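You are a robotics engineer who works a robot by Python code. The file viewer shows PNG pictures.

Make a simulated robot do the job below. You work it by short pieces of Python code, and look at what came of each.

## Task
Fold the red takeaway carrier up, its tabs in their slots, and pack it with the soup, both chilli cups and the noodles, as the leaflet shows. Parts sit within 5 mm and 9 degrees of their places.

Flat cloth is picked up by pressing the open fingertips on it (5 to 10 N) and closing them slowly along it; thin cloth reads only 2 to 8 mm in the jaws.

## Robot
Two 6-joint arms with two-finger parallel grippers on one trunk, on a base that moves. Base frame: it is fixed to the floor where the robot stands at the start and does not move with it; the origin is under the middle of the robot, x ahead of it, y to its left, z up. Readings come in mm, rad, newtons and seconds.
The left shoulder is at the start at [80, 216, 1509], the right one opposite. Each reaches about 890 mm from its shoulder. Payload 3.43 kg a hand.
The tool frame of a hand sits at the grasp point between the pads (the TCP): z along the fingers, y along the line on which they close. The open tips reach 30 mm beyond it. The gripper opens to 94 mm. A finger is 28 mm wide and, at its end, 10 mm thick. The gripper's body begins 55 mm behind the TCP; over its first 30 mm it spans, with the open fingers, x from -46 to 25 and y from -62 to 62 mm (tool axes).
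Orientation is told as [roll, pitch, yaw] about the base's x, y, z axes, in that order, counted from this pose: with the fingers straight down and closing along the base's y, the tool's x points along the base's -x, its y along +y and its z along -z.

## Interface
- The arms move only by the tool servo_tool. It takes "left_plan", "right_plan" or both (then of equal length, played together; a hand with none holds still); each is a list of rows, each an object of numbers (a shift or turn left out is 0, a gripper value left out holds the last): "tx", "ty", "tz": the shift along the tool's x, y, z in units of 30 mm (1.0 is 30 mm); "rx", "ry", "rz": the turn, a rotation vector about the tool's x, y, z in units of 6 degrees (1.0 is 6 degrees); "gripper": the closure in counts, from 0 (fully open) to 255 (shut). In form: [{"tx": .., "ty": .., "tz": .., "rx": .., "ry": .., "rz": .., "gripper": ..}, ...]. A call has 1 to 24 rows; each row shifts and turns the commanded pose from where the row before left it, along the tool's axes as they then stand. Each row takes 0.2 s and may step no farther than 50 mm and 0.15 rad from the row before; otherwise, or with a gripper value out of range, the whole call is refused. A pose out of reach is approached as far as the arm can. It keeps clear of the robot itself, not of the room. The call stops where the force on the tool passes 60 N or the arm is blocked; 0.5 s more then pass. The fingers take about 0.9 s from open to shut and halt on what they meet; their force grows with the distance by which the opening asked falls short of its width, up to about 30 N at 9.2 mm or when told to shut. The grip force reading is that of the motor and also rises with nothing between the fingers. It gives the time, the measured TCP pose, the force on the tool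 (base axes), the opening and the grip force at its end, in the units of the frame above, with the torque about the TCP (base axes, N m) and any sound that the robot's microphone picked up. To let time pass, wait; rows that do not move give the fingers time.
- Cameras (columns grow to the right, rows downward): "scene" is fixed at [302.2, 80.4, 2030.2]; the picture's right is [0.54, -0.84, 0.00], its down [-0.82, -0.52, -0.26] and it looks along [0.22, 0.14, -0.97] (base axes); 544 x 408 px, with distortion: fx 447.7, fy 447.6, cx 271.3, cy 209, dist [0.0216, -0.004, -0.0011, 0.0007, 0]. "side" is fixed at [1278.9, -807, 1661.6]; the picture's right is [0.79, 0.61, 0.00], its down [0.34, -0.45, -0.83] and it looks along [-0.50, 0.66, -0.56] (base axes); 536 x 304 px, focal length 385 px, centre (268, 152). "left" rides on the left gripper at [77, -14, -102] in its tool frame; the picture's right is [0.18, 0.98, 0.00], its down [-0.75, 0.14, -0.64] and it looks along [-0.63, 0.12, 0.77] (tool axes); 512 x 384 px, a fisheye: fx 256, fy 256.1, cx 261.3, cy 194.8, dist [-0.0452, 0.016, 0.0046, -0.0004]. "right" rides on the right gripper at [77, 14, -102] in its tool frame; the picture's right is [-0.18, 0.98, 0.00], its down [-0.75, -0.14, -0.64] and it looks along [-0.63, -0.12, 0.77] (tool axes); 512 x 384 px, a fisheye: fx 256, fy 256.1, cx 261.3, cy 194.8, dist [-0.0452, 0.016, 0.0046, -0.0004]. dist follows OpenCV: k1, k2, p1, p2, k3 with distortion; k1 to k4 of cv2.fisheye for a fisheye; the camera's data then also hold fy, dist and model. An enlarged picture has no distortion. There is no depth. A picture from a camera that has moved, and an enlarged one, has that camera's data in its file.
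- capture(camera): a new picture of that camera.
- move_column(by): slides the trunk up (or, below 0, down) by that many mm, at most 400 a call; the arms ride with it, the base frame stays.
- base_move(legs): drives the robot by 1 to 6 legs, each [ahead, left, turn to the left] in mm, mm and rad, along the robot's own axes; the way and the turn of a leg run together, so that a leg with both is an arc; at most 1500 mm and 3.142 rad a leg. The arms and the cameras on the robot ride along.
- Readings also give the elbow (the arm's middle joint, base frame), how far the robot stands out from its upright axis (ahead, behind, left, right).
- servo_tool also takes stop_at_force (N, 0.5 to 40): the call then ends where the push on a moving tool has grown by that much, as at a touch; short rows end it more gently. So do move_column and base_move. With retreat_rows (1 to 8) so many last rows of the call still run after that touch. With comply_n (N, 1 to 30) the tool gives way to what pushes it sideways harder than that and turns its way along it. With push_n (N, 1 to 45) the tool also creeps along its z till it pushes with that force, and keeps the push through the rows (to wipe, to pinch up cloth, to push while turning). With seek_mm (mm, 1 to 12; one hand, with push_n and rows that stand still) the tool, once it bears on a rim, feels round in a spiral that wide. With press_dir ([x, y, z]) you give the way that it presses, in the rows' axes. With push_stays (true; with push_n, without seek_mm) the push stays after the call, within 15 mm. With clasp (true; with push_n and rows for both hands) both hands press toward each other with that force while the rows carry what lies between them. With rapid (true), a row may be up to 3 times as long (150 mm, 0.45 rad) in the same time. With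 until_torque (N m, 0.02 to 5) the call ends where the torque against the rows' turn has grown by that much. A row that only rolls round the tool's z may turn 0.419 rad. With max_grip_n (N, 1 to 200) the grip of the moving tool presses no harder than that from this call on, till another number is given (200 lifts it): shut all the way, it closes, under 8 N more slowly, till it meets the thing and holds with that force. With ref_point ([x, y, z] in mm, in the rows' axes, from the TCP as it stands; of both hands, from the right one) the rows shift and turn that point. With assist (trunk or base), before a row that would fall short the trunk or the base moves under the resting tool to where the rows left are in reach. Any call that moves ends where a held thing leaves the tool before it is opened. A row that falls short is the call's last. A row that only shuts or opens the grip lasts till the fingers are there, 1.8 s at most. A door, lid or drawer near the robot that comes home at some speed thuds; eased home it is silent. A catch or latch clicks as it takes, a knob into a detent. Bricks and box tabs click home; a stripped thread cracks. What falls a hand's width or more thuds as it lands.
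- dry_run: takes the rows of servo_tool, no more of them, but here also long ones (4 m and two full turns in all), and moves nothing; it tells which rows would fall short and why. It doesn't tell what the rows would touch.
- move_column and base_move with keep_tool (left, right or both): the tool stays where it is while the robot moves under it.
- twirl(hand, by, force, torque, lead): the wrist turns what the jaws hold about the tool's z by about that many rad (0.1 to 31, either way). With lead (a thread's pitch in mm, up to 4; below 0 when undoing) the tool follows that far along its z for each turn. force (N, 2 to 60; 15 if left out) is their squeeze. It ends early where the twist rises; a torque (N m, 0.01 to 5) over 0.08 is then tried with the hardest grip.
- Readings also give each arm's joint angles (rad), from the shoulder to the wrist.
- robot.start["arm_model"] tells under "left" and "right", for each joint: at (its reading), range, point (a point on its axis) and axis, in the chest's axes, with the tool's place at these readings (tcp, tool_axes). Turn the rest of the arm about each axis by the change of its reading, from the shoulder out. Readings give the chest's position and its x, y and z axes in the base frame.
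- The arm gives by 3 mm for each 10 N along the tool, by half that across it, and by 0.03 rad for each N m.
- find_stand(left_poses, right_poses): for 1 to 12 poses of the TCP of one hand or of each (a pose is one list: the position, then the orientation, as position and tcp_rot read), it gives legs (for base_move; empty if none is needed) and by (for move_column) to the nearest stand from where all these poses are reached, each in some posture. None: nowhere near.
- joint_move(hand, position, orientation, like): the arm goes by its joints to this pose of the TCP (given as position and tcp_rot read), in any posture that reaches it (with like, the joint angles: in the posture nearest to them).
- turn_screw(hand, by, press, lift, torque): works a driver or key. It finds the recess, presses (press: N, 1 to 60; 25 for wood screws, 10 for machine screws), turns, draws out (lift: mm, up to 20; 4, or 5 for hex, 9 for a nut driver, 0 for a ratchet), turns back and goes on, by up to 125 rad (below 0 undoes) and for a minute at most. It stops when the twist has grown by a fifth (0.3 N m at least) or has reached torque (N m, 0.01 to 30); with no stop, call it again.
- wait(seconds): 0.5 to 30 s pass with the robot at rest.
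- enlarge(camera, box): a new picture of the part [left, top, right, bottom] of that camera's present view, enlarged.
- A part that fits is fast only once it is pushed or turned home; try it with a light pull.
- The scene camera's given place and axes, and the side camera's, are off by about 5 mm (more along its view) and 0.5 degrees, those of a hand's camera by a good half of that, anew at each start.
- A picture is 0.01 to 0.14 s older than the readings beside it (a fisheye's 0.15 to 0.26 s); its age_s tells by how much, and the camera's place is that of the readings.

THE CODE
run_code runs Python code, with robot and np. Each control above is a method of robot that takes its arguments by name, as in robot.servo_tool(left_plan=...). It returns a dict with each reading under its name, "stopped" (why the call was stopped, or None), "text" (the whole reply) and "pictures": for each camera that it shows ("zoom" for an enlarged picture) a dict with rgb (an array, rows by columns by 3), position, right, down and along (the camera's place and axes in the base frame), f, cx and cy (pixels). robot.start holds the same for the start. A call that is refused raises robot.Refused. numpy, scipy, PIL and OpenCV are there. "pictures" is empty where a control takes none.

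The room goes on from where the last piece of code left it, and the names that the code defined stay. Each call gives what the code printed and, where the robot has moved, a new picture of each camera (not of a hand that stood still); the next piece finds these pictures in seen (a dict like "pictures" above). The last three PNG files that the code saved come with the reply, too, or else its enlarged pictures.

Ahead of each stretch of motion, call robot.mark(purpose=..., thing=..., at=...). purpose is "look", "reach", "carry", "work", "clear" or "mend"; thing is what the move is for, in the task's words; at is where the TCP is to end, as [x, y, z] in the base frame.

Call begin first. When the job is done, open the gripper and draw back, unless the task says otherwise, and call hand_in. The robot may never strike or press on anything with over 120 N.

Request:
begin()

```text
The code runs in /workdir/runs/start0.
time: 0.0
left_position: [242.4, 703.0, 1031.8]
left_tcp_rot: [0.0, 0.0, 0.0]
left_ft_force: [0.2, 0.3, -0.8]
left_wrist_torque: [0.05, -0.01, -0.03]
left_finger_gap: 94.2
left_gripper_force: 0.1
left_joint angles: [1.25, 0.466, 0.0, 1.332, 0.0, -1.799, -1.25]
left_elbow: [140.8, 401.9, 1202.8]
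right_position: [460.4, 11.6, 1032.3]
right_tcp_rot: [0.0, 0.0, -0.001]
right_ft_force: [-0.2, 0.7, -0.3]
right_wrist_torque: [0.02, 0.04, 0.01]
right_finger_gap: 93.9
right_gripper_force: 0.2
right_joint angles: [-0.541, 0.267, 0.0, 1.635, 0.0, -1.902, 0.541]
right_elbow: [197.4, -150.6, 1170.4]
trunk travel left (down, up): [-840.0, 0.0]
robot x, y, heading: [-0.8, 1.8, -0.001]
stands out: [513.0, 332.0, 765.0, 311.0]
chest position: [-0.0, 0.6, 1509.9]
chest axes: [[1.0, 0.0, -0.0002], [0.0, 1.0, -0.0002], [0.0002, 0.0002, 1.0]]
at 0 s; pictures: scene, right, left, side
```

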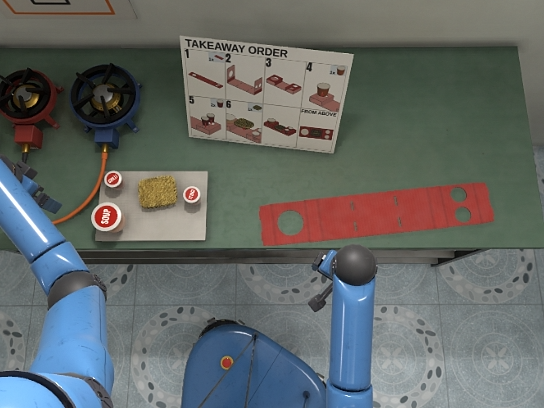

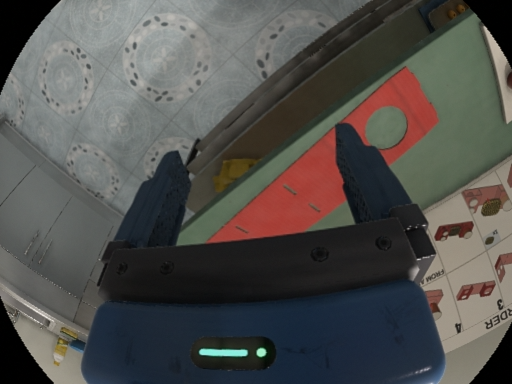

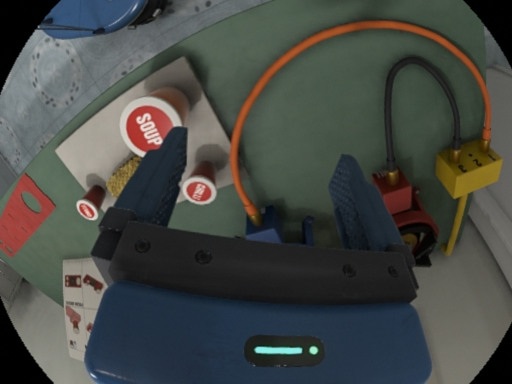

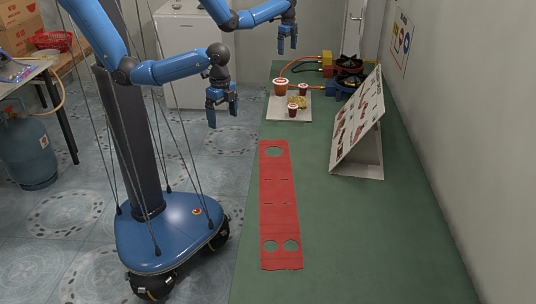

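```python
from PIL import Image
import cv2
def save(p,name,s=1):
    im=Image.fromarray(p['rgb'])
    if s!=1: im=im.resize((int(im.width*s),int(im.height*s)),Image.LANCZOS)
    im.save(name)
print(robot.start.keys())
r=robot.enlarge(camera='scene',box=[175,30,360,160]); print(r['text']); z=r['pictures']['zoom']; print({k:v for k,v in z.items() if k!='rgb'}, z['rgb'].shape)
save(z,'a.png',2)
r=robot.enlarge(camera='scene',box=[180,45,270,105]); save(r['pictures']['zoom'],'b.png',2)
r=robot.enlarge(camera='scene',box=[260,52,350,112]); save(r['pictures']['zoom'],'c.png',2)
print(robot.start['arm_model'])
```

```text
dict_keys(['stopped', 'text', 'time', 'left_position', 'left_tcp_rot', 'left_ft_force', 'left_wrist_torque', 'left_finger_gap', 'left_gripper_force', 'left_joint angles', 'left_elbow', 'right_position', 'right_tcp_rot', 'right_ft_force', 'right_wrist_torque', 'right_finger_gap', 'right_gripper_force', 'right_joint angles', 'right_elbow', 'trunk travel left (down, up)', 'robot x, y, heading', 'stands out', 'chest position', 'chest axes', 'pictures', 'arm_model'])
2.95 times; it has an f, cx and cy of its own
{'position': array([ 302.2,   80.4, 2030.2]), 'right': array([ 0.536 , -0.8442,  0.    ]), 'down': array([-0.8156, -0.5178, -0.2581]), 'along': array([ 0.2179,  0.1384, -0.9661]), 'f': 1318.6, 'cx': 283.2, 'cy': 539.2, 'age_s': 0.019} (410, 544, 3)
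{'left': {'at': [1.25, 0.46688, 0.0, 1.33186, 0.0, -1.79874, -1.24983], 'range': [[-1.8675, 1.8675], [-1.15192, 2.16421], [0.0, 0.0], [0.03491, 2.56563], [-2.86234, 2.86234], [-2.00713, 2.00713], [-3.00197, 3.00197]], 'point': [[79.7, 215.4, 102.1], [79.7, 215.4, 0.3], [95.2, 261.8, -96.8], [141.7, 401.6, -306.7], [175.5, 503.5, -319.8], [241.9, 703.1, -270.9], [241.9, 703.1, -340.9]], 'axis': [[-0.0002, -0.0002, 1.0], [0.949, -0.3154, 0.0001], [0.0, 0.0, 0.0], [0.949, -0.3154, 0.0001], [-0.3072, -0.9244, -0.2262], [0.949, -0.3154, 0.0001], [-0.0001, -0.0001, 1.0]], 'slides': [False, False, False, False, False, False, False], 'tcp': [241.9, 703.1, -475.9], 'tool_axes': [[-1.0, 0.0, -0.0001], [0.0, 1.0, 0.0001], [0.0001, 0.0001, -1.0]]}, 'right': {'at': [-0.54053, 0.26756, 0.0, 1.63555, 0.0, -1.90311, 0.54053], 'range': [[-1.8675, 1.8675], [-1.15192, 2.16421], [0.0, 0.0], [0.03491, 2.56563], [-2.86234, 2.86234], [-2.00713, 2.00713], [-3.00197, 3.00197]], 'point': [[79.7, -215.9, 102.1], [79.7, -215.9, 0.2], [104.4, -201.1, -104.7], [192.6, -148.1, -339.5], [285.3, -92.5, -341.3], [460.3, 12.5, -270.9], [460.3, 12.5, -340.9]], 'axis': [[0.0002, 0.0002, -1.0], [0.5145, -0.8575, 0.0], [0.0, 0.0, 0.0], [0.5145, -0.8575, 0.0], [0.8105, 0.4863, 0.3264], [0.5145, -0.8575, 0.0], [0.0002, 0.0001, -1.0]], 'slides': [False, False, False, False, False, False, False], 'tcp': [460.4, 12.5, -475.9], 'tool_axes': [[-1.0, 0.0001, -0.0002], [0.0001, 1.0, 0.0001], [0.0002, 0.0001, -1.0]]}}
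at 0 s; pictures: a.png, b.png, c.png
```

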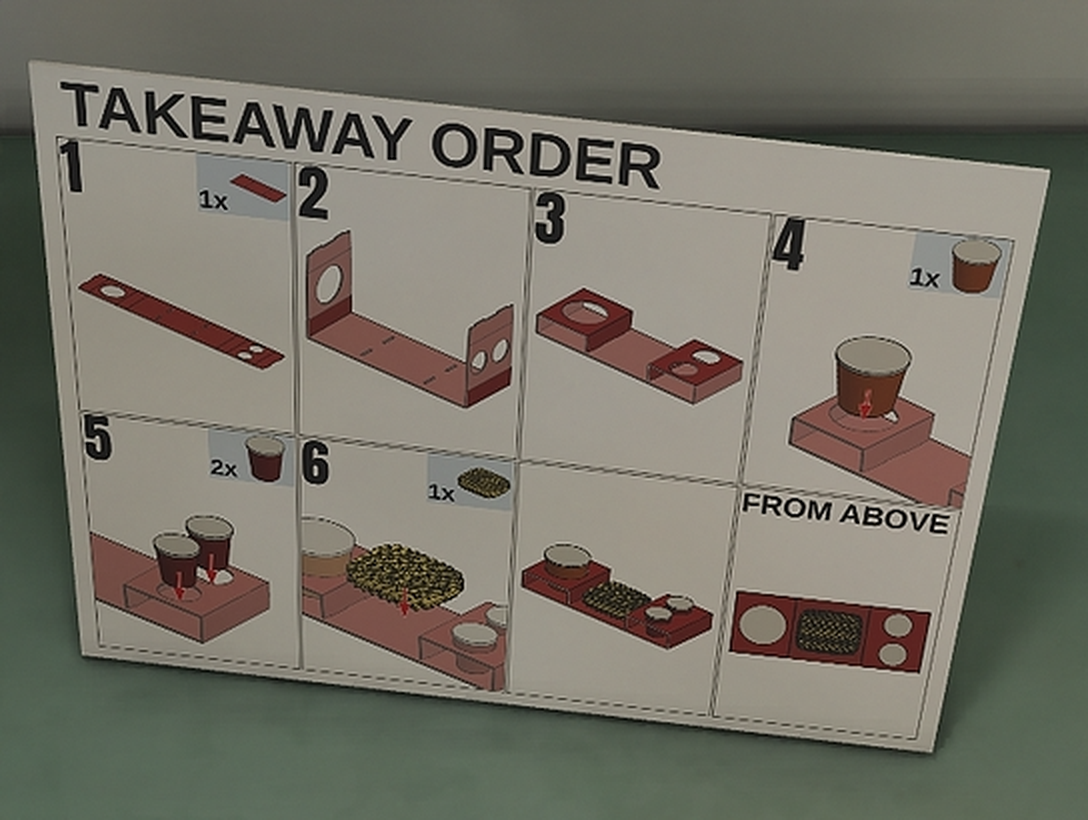

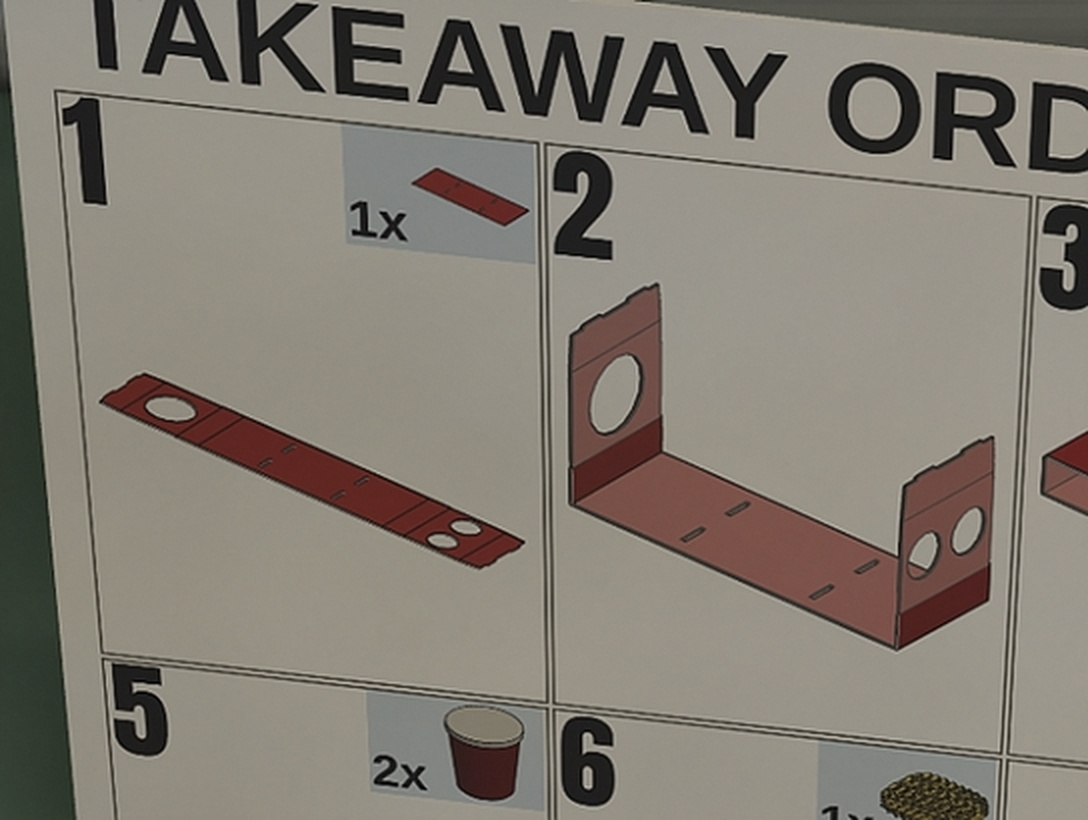

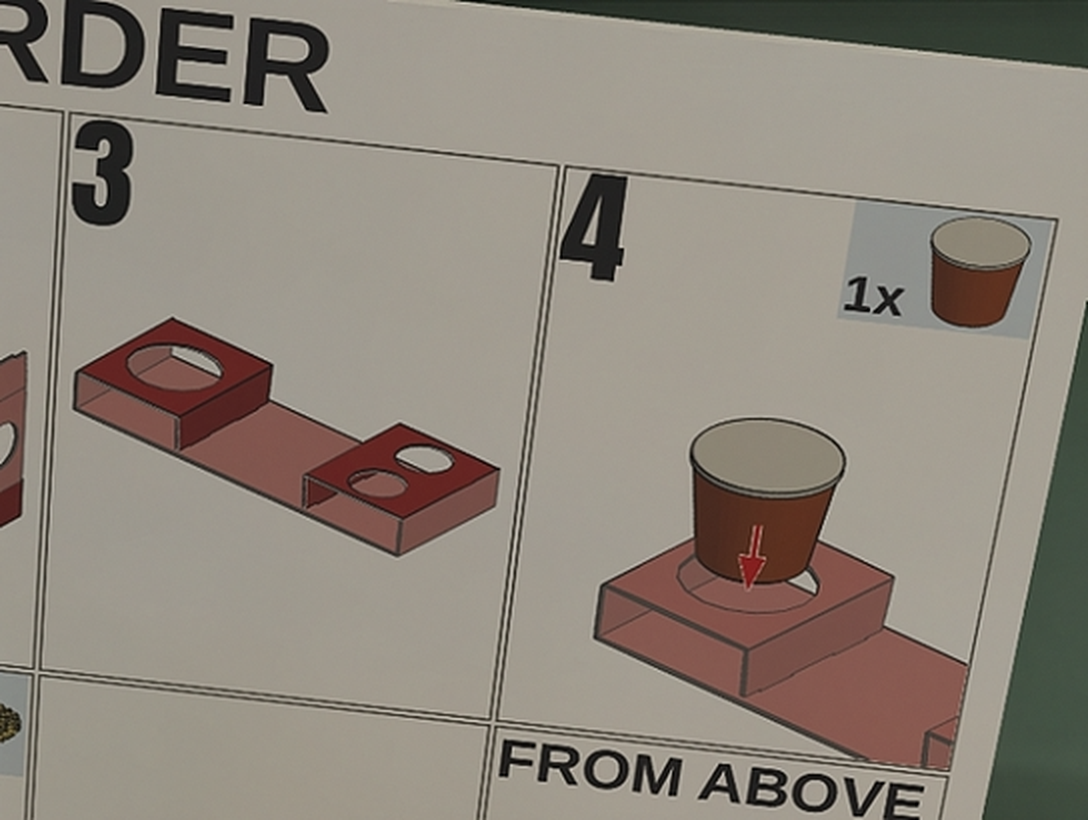

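```python
Z={}
def zoom(cam,box,name,s=2):
    r=robot.enlarge(camera=cam,box=box); z=r['pictures']['zoom']; Z[name]=z; z['s']=s
    save(z,name+'.png',s); return z
zoom('scene',[184,90,274,155],'a')
zoom('scene',[260,100,345,160],'b')
zoom('scene',[250,130,505,300],'c')
```

```text
at 0 s; pictures: a.png, b.png, c.png
```

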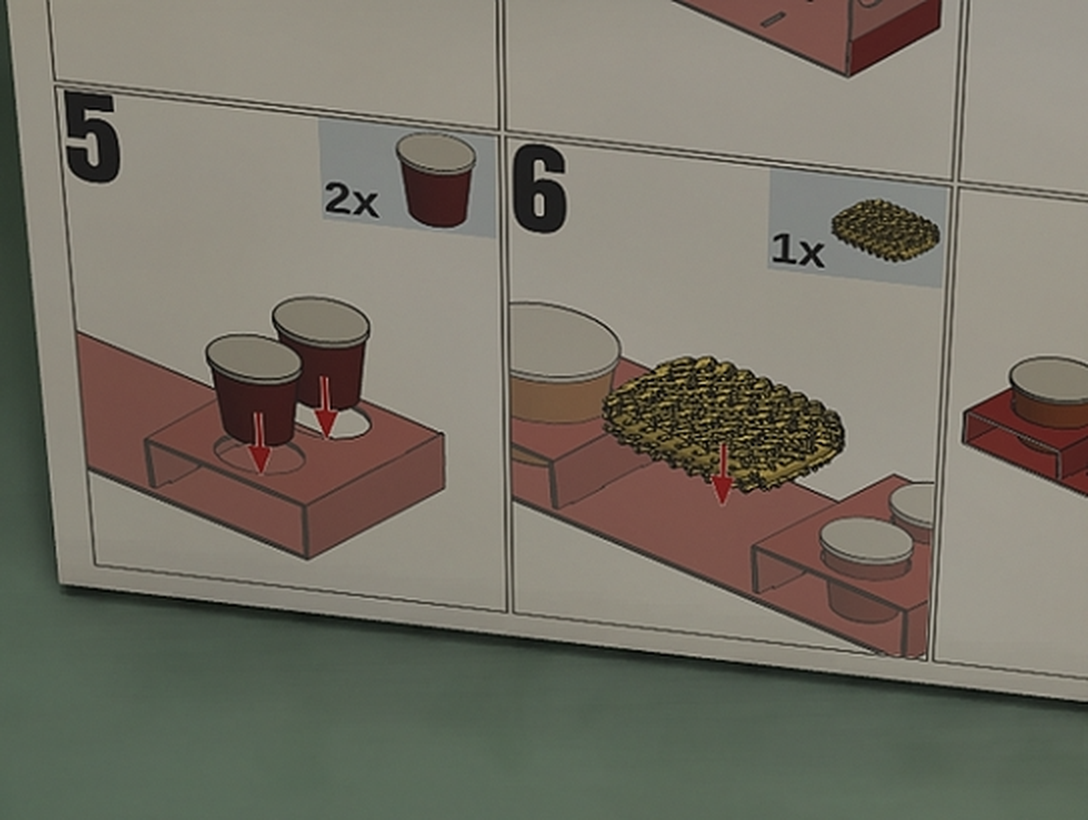

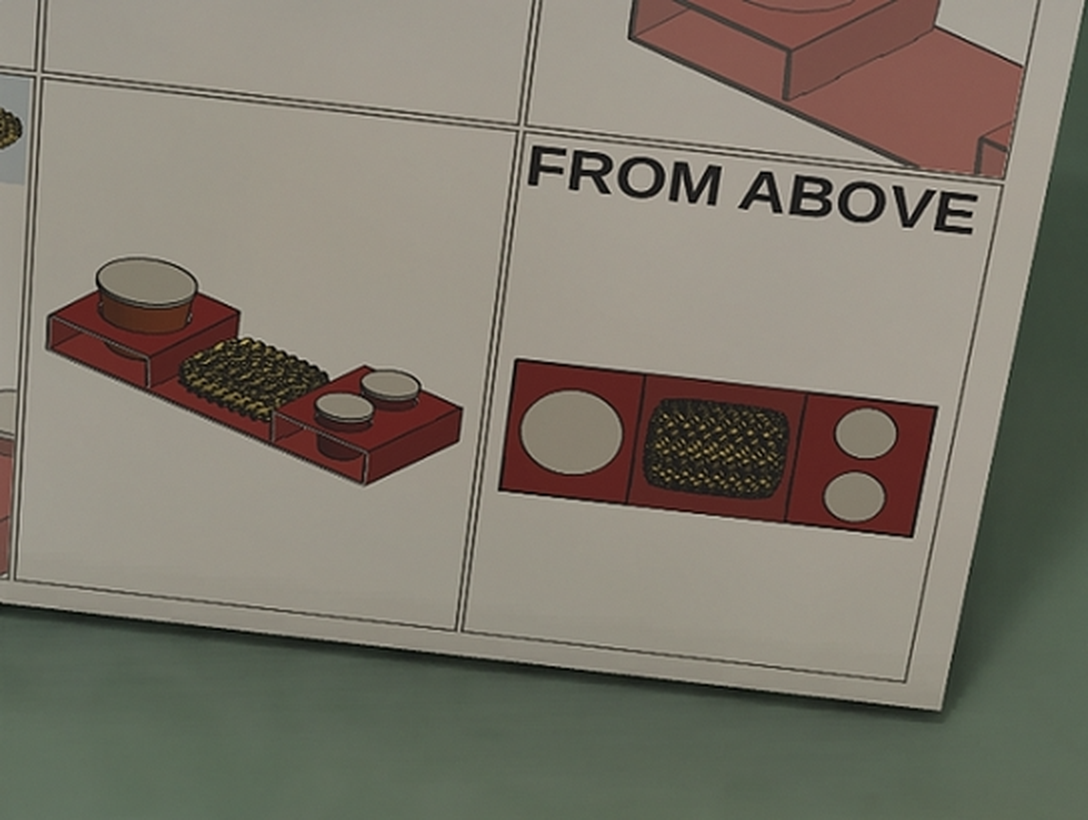

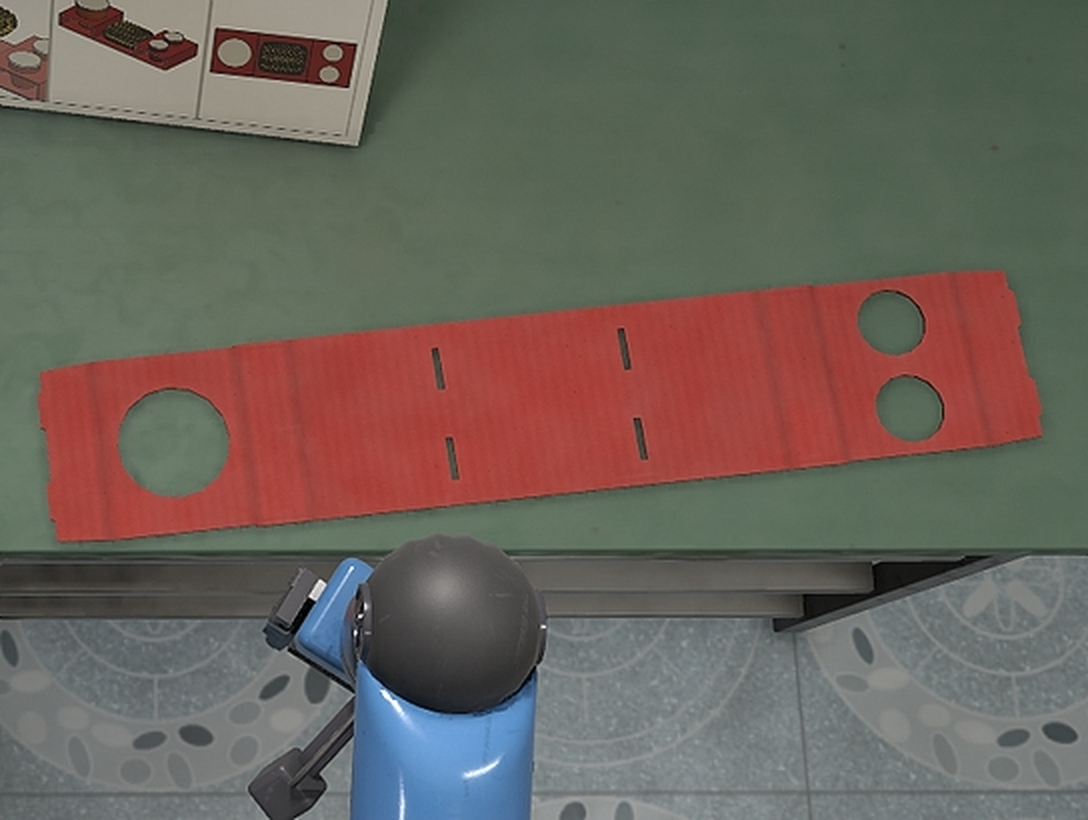

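```python
zoom('scene',[255,186,345,254],'s1')
zoom('scene',[332,180,422,248],'s2')
zoom('scene',[410,172,500,240],'s3')
```

```text
at 0 s; pictures: s1.png, s2.png, s3.png
```

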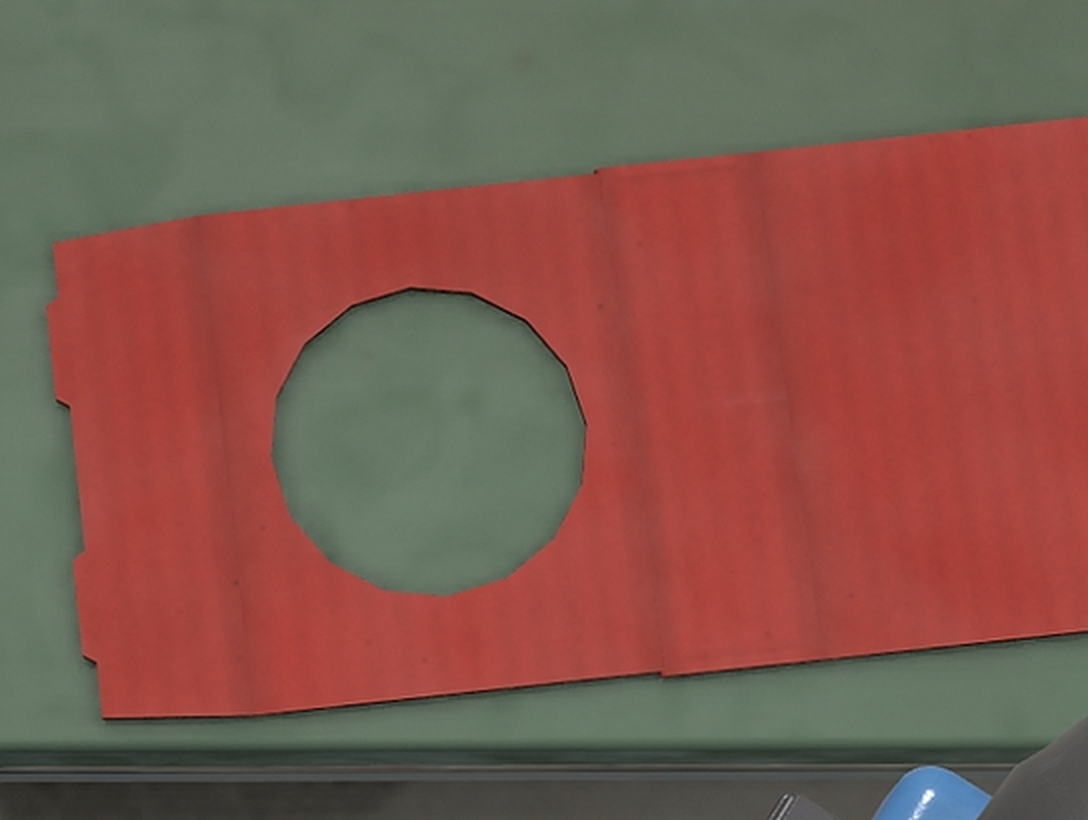

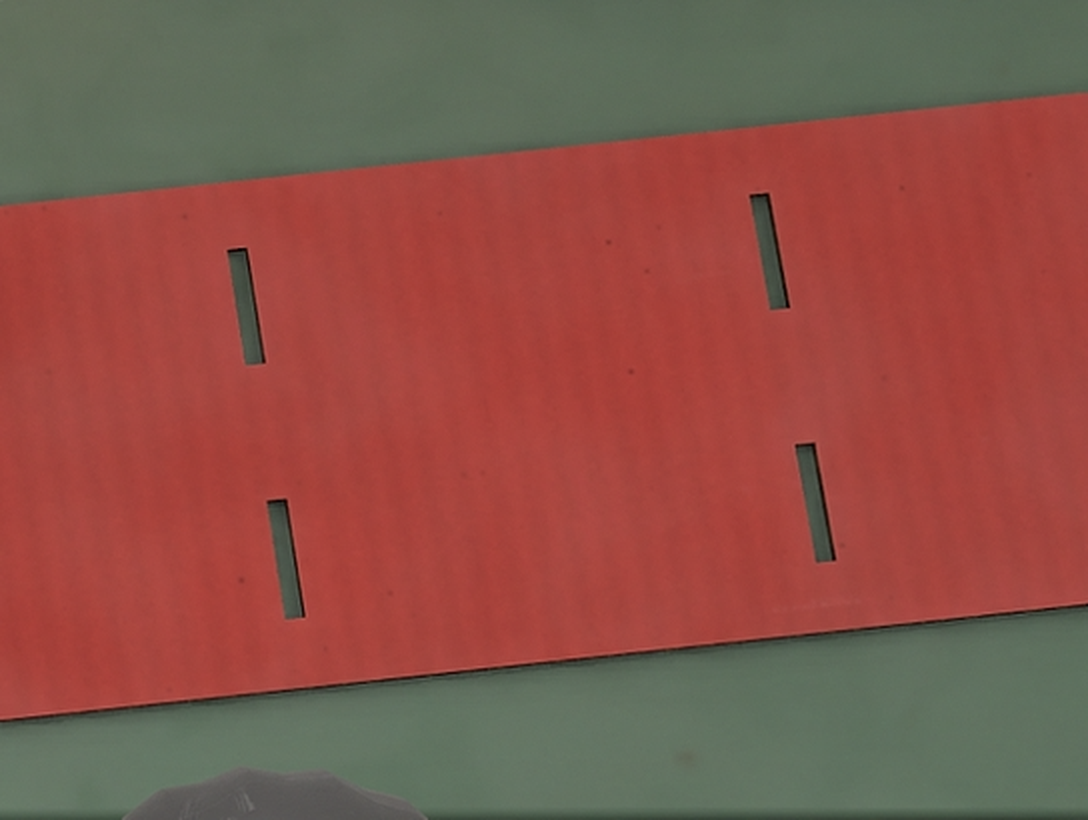

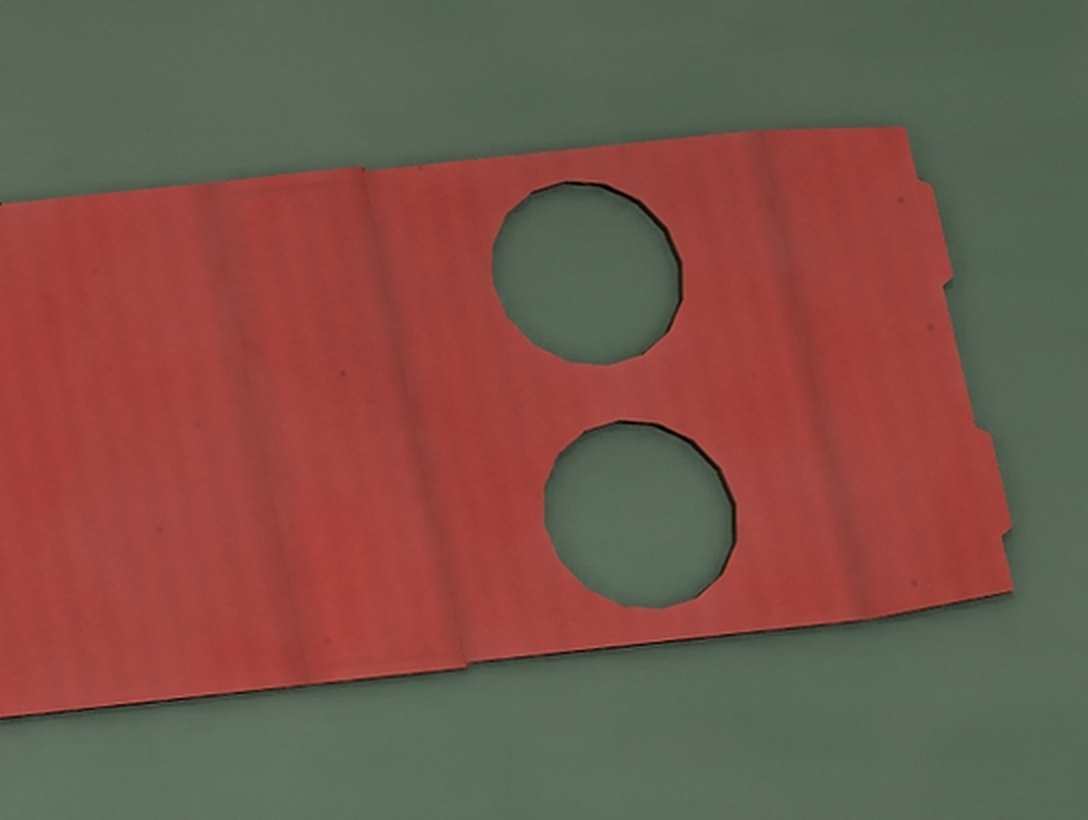

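```python
zoom('side',[230,132,320,184],'d1')
zoom('side',[230,170,330,226],'d2')
zoom('side',[232,220,332,276],'d3')
```

```text
at 0 s; pictures: d1.png, d2.png, d3.png
```

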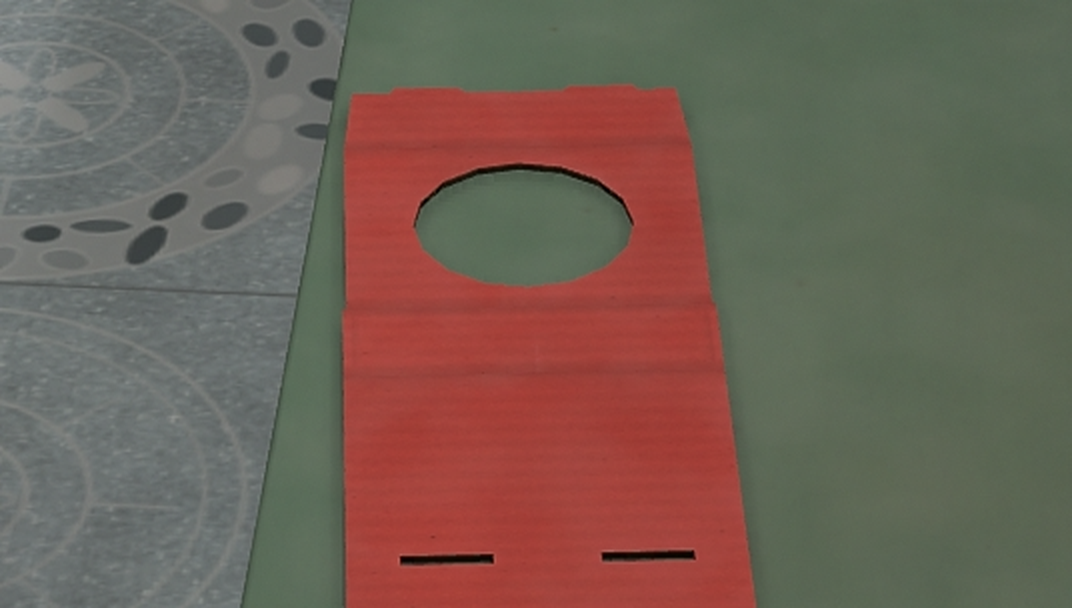

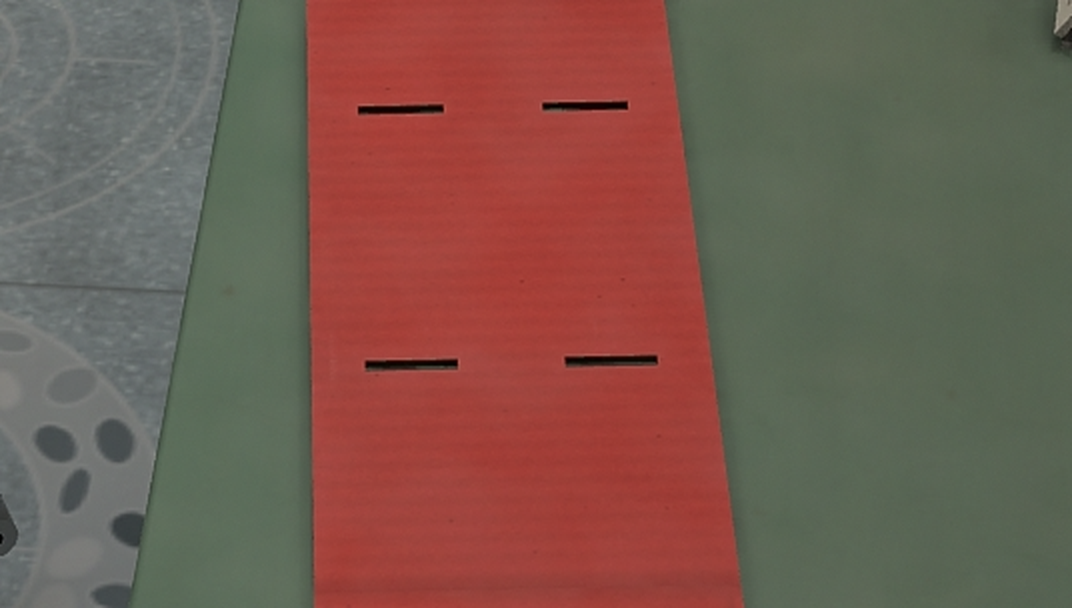

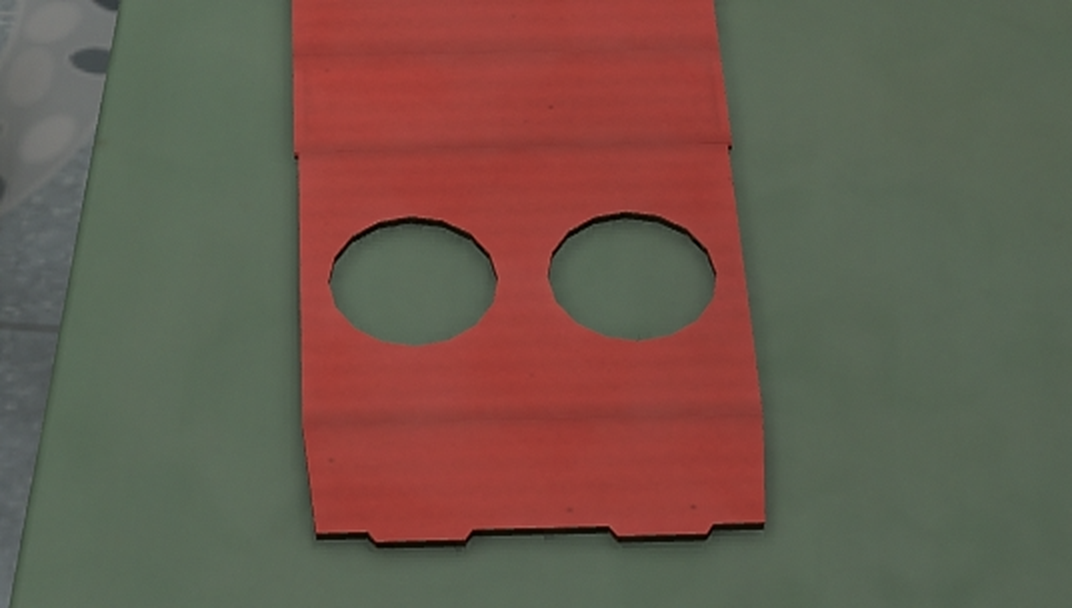

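```python
def ray(z,u,v):
    if isinstance(z,str): z=Z[z]
    s=z.get('s',1)
    u=(u+0.5)/s-0.5; v=(v+0.5)/s-0.5
    if 'dist' in z and z.get('model','')=='fisheye':
        K=np.array([[z['f'],0,z['cx']],[0,z.get('fy',z['f']),z['cy']],[0,0,1]])
        x,y=cv2.fisheye.undistortPoints(np.array([[[u,v]]],float),K,np.array(z['dist'],float))[0,0]
    elif 'dist' in z:
        K=np.array([[z['f'],0,z['cx']],[0,z.get('fy',z['f']),z['cy']],[0,0,1]])
        x,y=cv2.undistortPoints(np.array([[[u,v]]],float),K,np.array(z['dist'],float))[0,0]
    else:
        x=(u-z['cx'])/z['f']; y=(v-z['cy'])/z['f']
    d=x*np.array(z['right'])+y*np.array(z['down'])+np.array(z['along'])
    return np.array(z['position'],float), d/np.linalg.norm(d)
def tri(*rs):
    A=np.zeros((3,3));b=np.zeros(3)
    for o,d in rs:
        M=np.eye(3)-np.outer(d,d);A+=M;b+=M@o
    p=np.linalg.solve(A,b)
    return p,[np.linalg.norm(np.cross(p-o,d)) for o,d in rs]
def onz(r,h):
    o,d=r; return o+d*(h-o[2])/d[2]
np.set_printoptions(precision=2,suppress=True,linewidth=150)
pairs={'Lnear':(('s1',103,717),('d1',351,95)),'Lfar':(('s1',53,241),('d1',677,88)),
'Ln2':(('s1',663,676),('d1',343,309)),'Lf2':(('s1',597,171),('d1',716,302)),
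'slotLn':(('s2',286,558),('d2',401,109)),'slotLf':(('s2',246,306),('d2',585,105)),
'slotRn':(('s2',815,502),('d2',411,365)),'slotRf':(('s2',770,251),('d2',611,361)),
'Rn2':(('s3',467,666),('d3',294,154)),'Rf2':(('s3',363,167),('d3',732,145)),
'Rnear':(('s3',1013,591),('d3',316,534)),'Rfar':(('s3',906,127),('d3',764,523))}
for k,(a,b) in pairs.items():
    print(k,*tri(ray(*a),ray(*b)))
print({k:{a:b for a,b in v.items() if a!='rgb'} for k,v in robot.start['pictures'].items()})
zoom('right',[330,55,450,175],'r1')
zoom('right',[200,130,345,245],'r2')
zoom('left',[0,160,100,270],'l1')
```

```text
Lnear [467.51 208.57 838.61] [np.float64(8.266876420489767), np.float64(8.266876420489966)]
Lfar [554.05 277.99 840.24] [np.float64(7.791834001776519), np.float64(7.791834001776561)]
Ln2 [543.32 108.18 837.43] [np.float64(7.607221181596128), np.float64(7.607221181596065)]
Lf2 [635.78 182.31 838.69] [np.float64(7.175762392029314), np.float64(7.175762392029184)]
slotLn [647.47  26.44 837.41] [np.float64(7.2806291922541755), np.float64(7.280629192254286)]
slotLf [693.61  63.58 838.15] [np.float64(7.254492599460179), np.float64(7.254492599459954)]
slotRn [723.64 -68.33 836.42] [np.float64(7.026983912349353), np.float64(7.026983912349492)]
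slotRf [770.09 -31.25 837.12] [np.float64(6.908883482357344), np.float64(6.908883482357298)]
Rn2 [ 781.7  -187.69  835.04] [np.float64(6.645068810824331), np.float64(6.645068810824384)]
Rf2 [ 874.51 -113.33  836.12] [np.float64(6.399219667279619), np.float64(6.399219667279677)]
Rnear [ 864.45 -284.12  834.83] [np.float64(5.973969205748892), np.float64(5.97396920574898)]
Rfar [ 950.83 -215.04  836.47] [np.float64(6.128639852071863), np.float64(6.1286398520719905)]
{'scene': {'position': array([ 302.2,   80.4, 2030.2]), 'right': array([ 0.54, -0.84,  0.  ]), 'down': array([-0.82, -0.52, -0.26]), 'along': array([ 0.22,  0.14, -0.97]), 'f': 447.7, 'cx': 271.3, 'cy': 209.0, 'fy': 447.6, 'dist': array([ 0.02, -0.  , -0.  ,  0.  ,  0.  ]), 'model': 'radial', 'age_s': 0.019}, 'right': {'position': array([ 384. ,   26.2, 1132.5]), 'right': array([0.19, 0.98, 0.  ]), 'down': array([ 0.75, -0.14,  0.64]), 'along': array([ 0.63, -0.12, -0.77]), 'f': 256.0, 'cx': 261.3, 'cy': 194.8, 'fy': 256.1, 'dist': array([-0.05,  0.02,  0.  , -0.  ]), 'model': 'fisheye', 'age_s': 0.219}, 'left': {'position': array([ 164.7,  689.9, 1131.9]), 'right': array([-0.18,  0.98, -0.  ]), 'down': array([0.75, 0.14, 0.64]), 'along': array([ 0.63,  0.12, -0.77]), 'f': 256.0, 'cx': 261.3, 'cy': 194.8, 'fy': 256.1, 'dist': array([-0.05,  0.02,  0.  , -0.  ]), 'model': 'fisheye', 'age_s': 0.191}, 'side': {'position': array([1278.9, -807. , 1661.6]), 'right': array([0.79, 0.61, 0.  ]), 'down': array([ 0.34, -0.45, -0.83]), 'along': array([-0.5 ,  0.66, -0.56]), 'f': 384.7, 'cx': 268.0, 'cy': 152.0, 'age_s': 0.014}}
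at 0 s; pictures: r1.png, r2.png, l1.png
```

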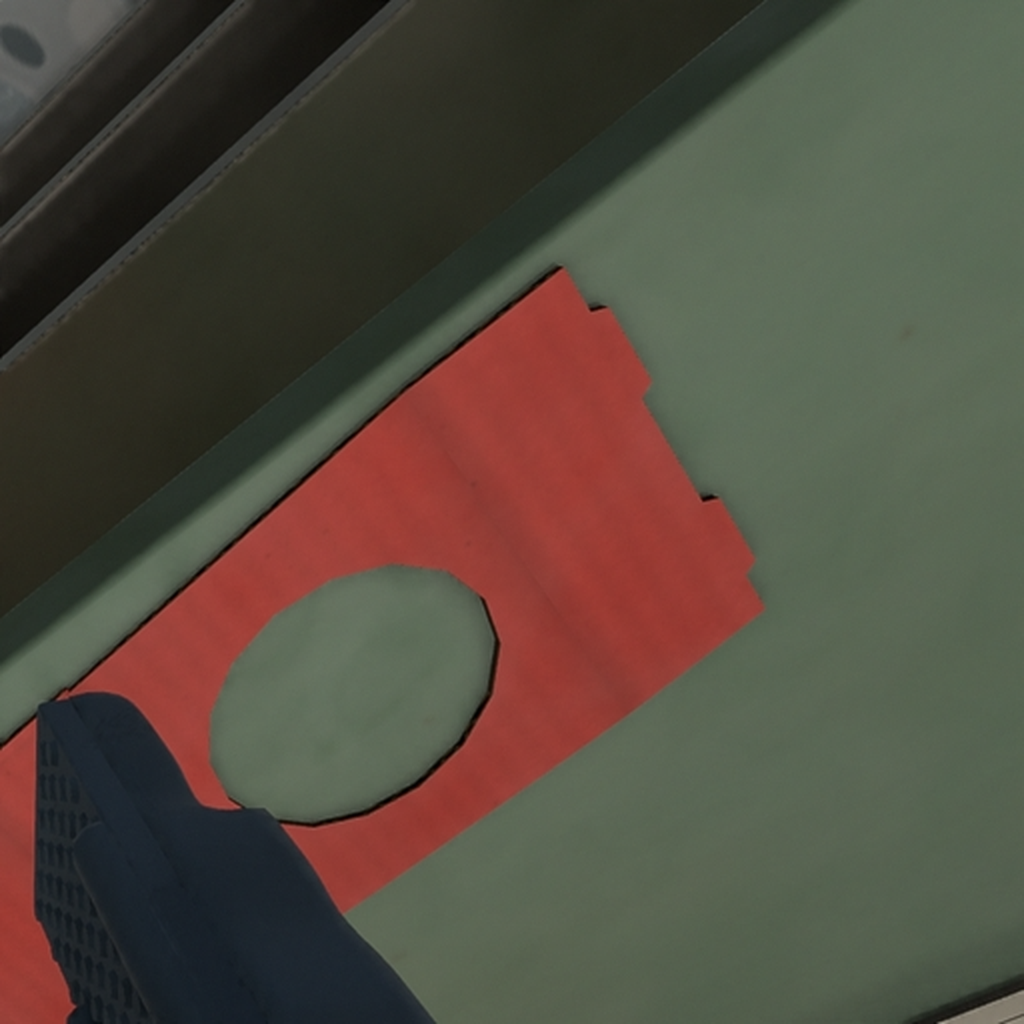

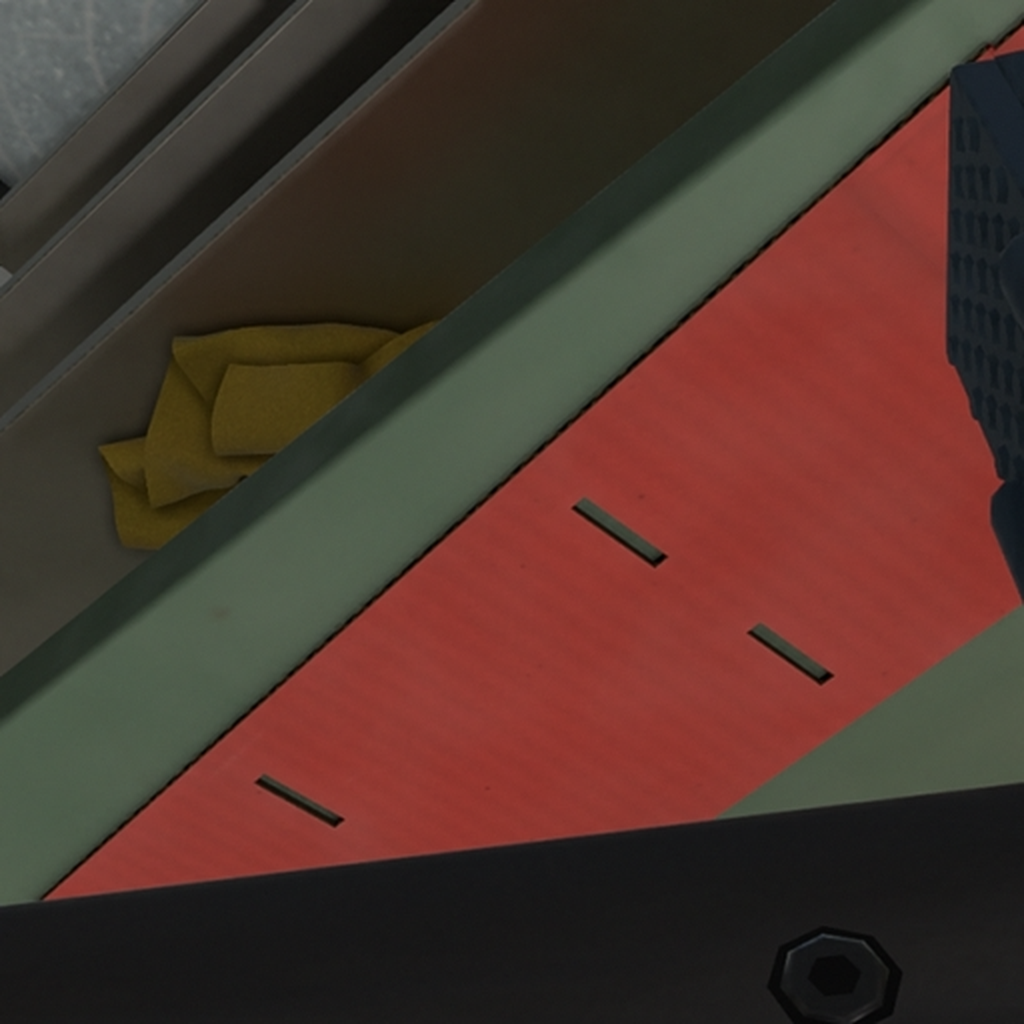

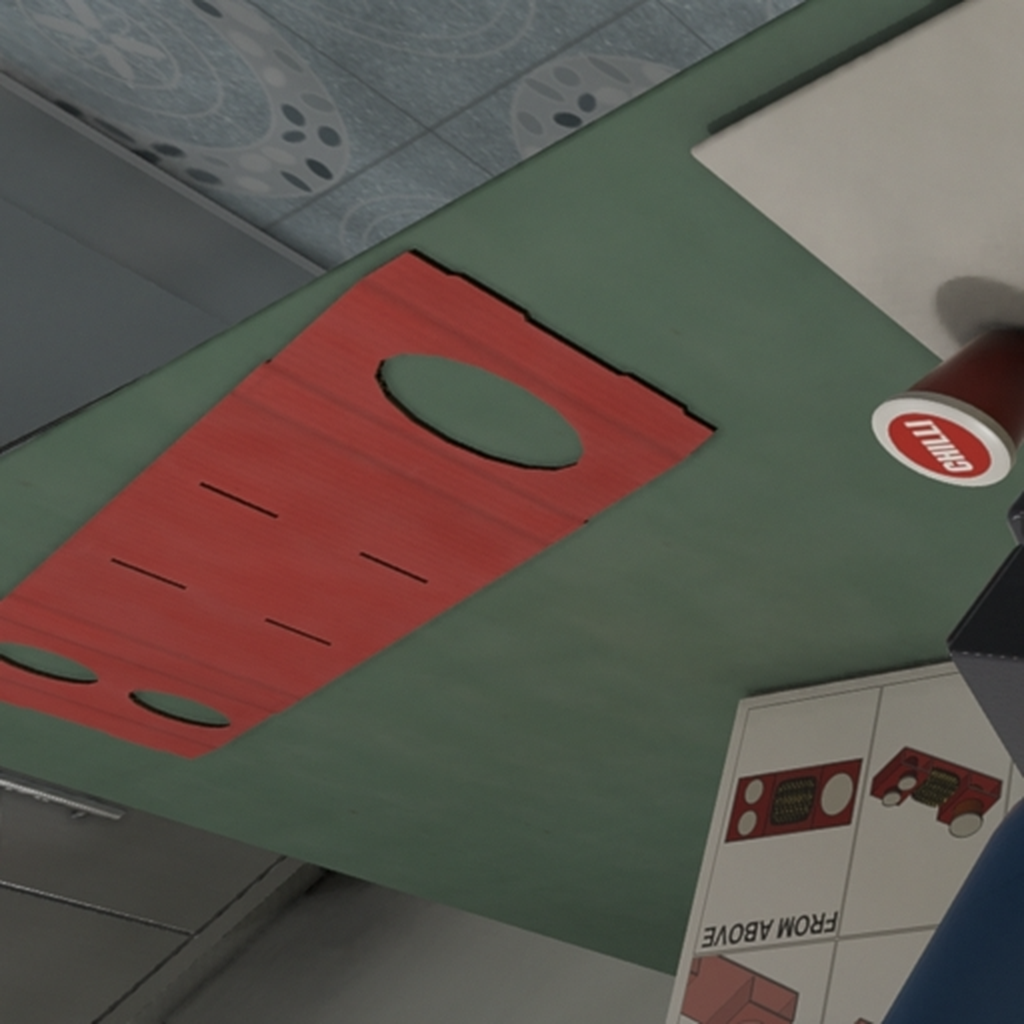

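```python
zoom('scene',[85,160,215,250],'sf')
zoom('side',[250,72,340,126],'df')
zoom('left',[45,45,255,235],'lf')
```

```text
at 0 s; pictures: sf.png, df.png, lf.png
```

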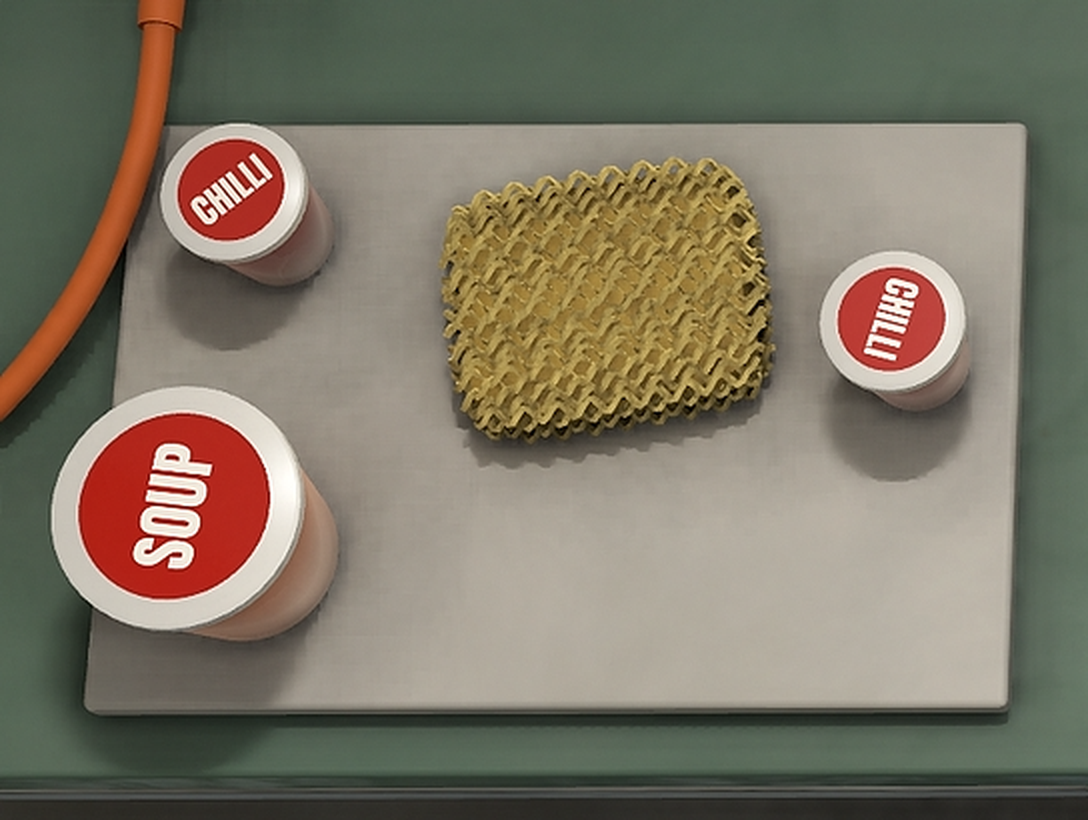

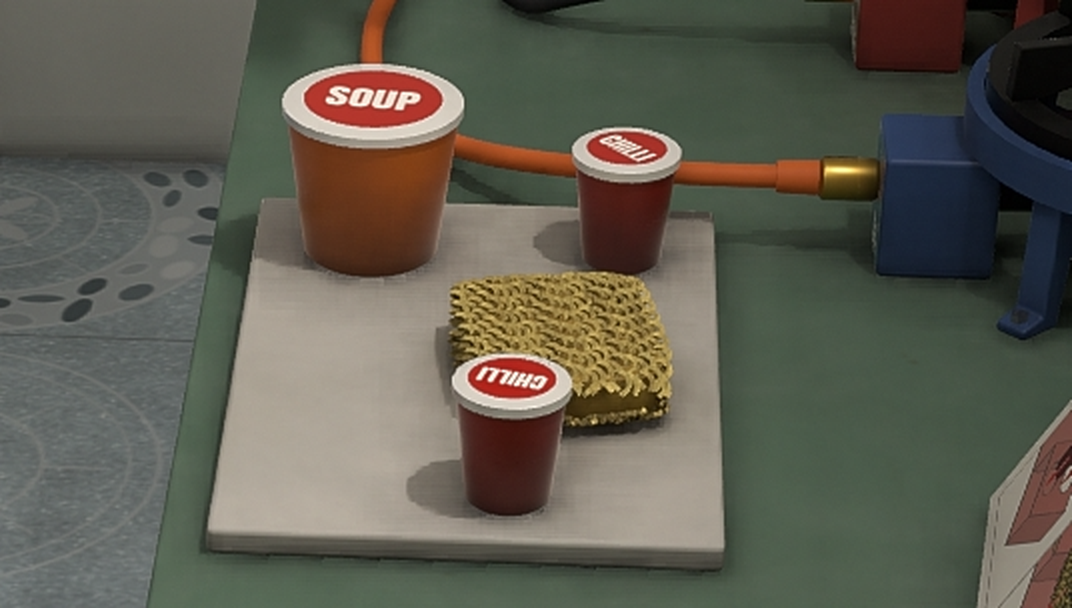

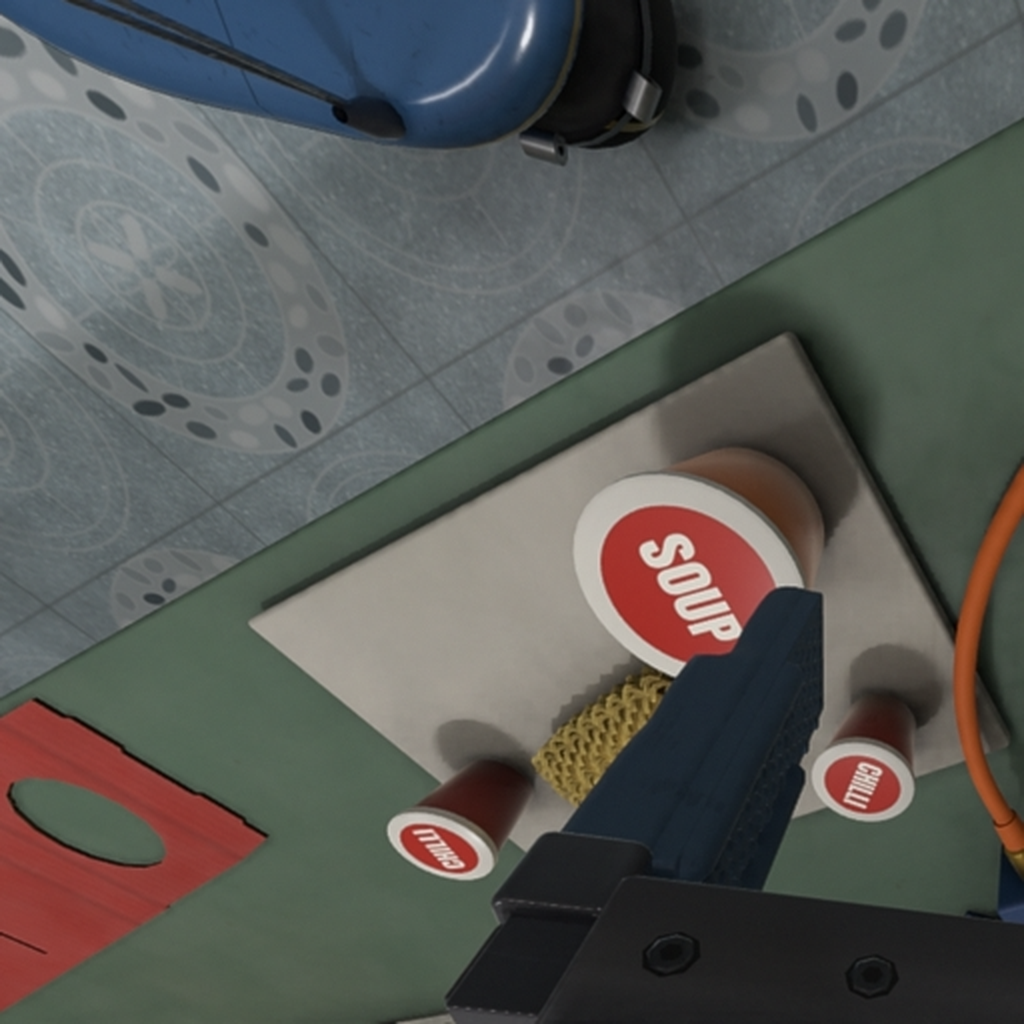

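```python
zoom('side',[175,78,270,132],'dgr')
zoom('side',[245,8,335,60],'dgl')
zoom('right',[100,140,220,260],'rg')
```

```text
at 0 s; pictures: dgr.png, dgl.png, rg.png
```

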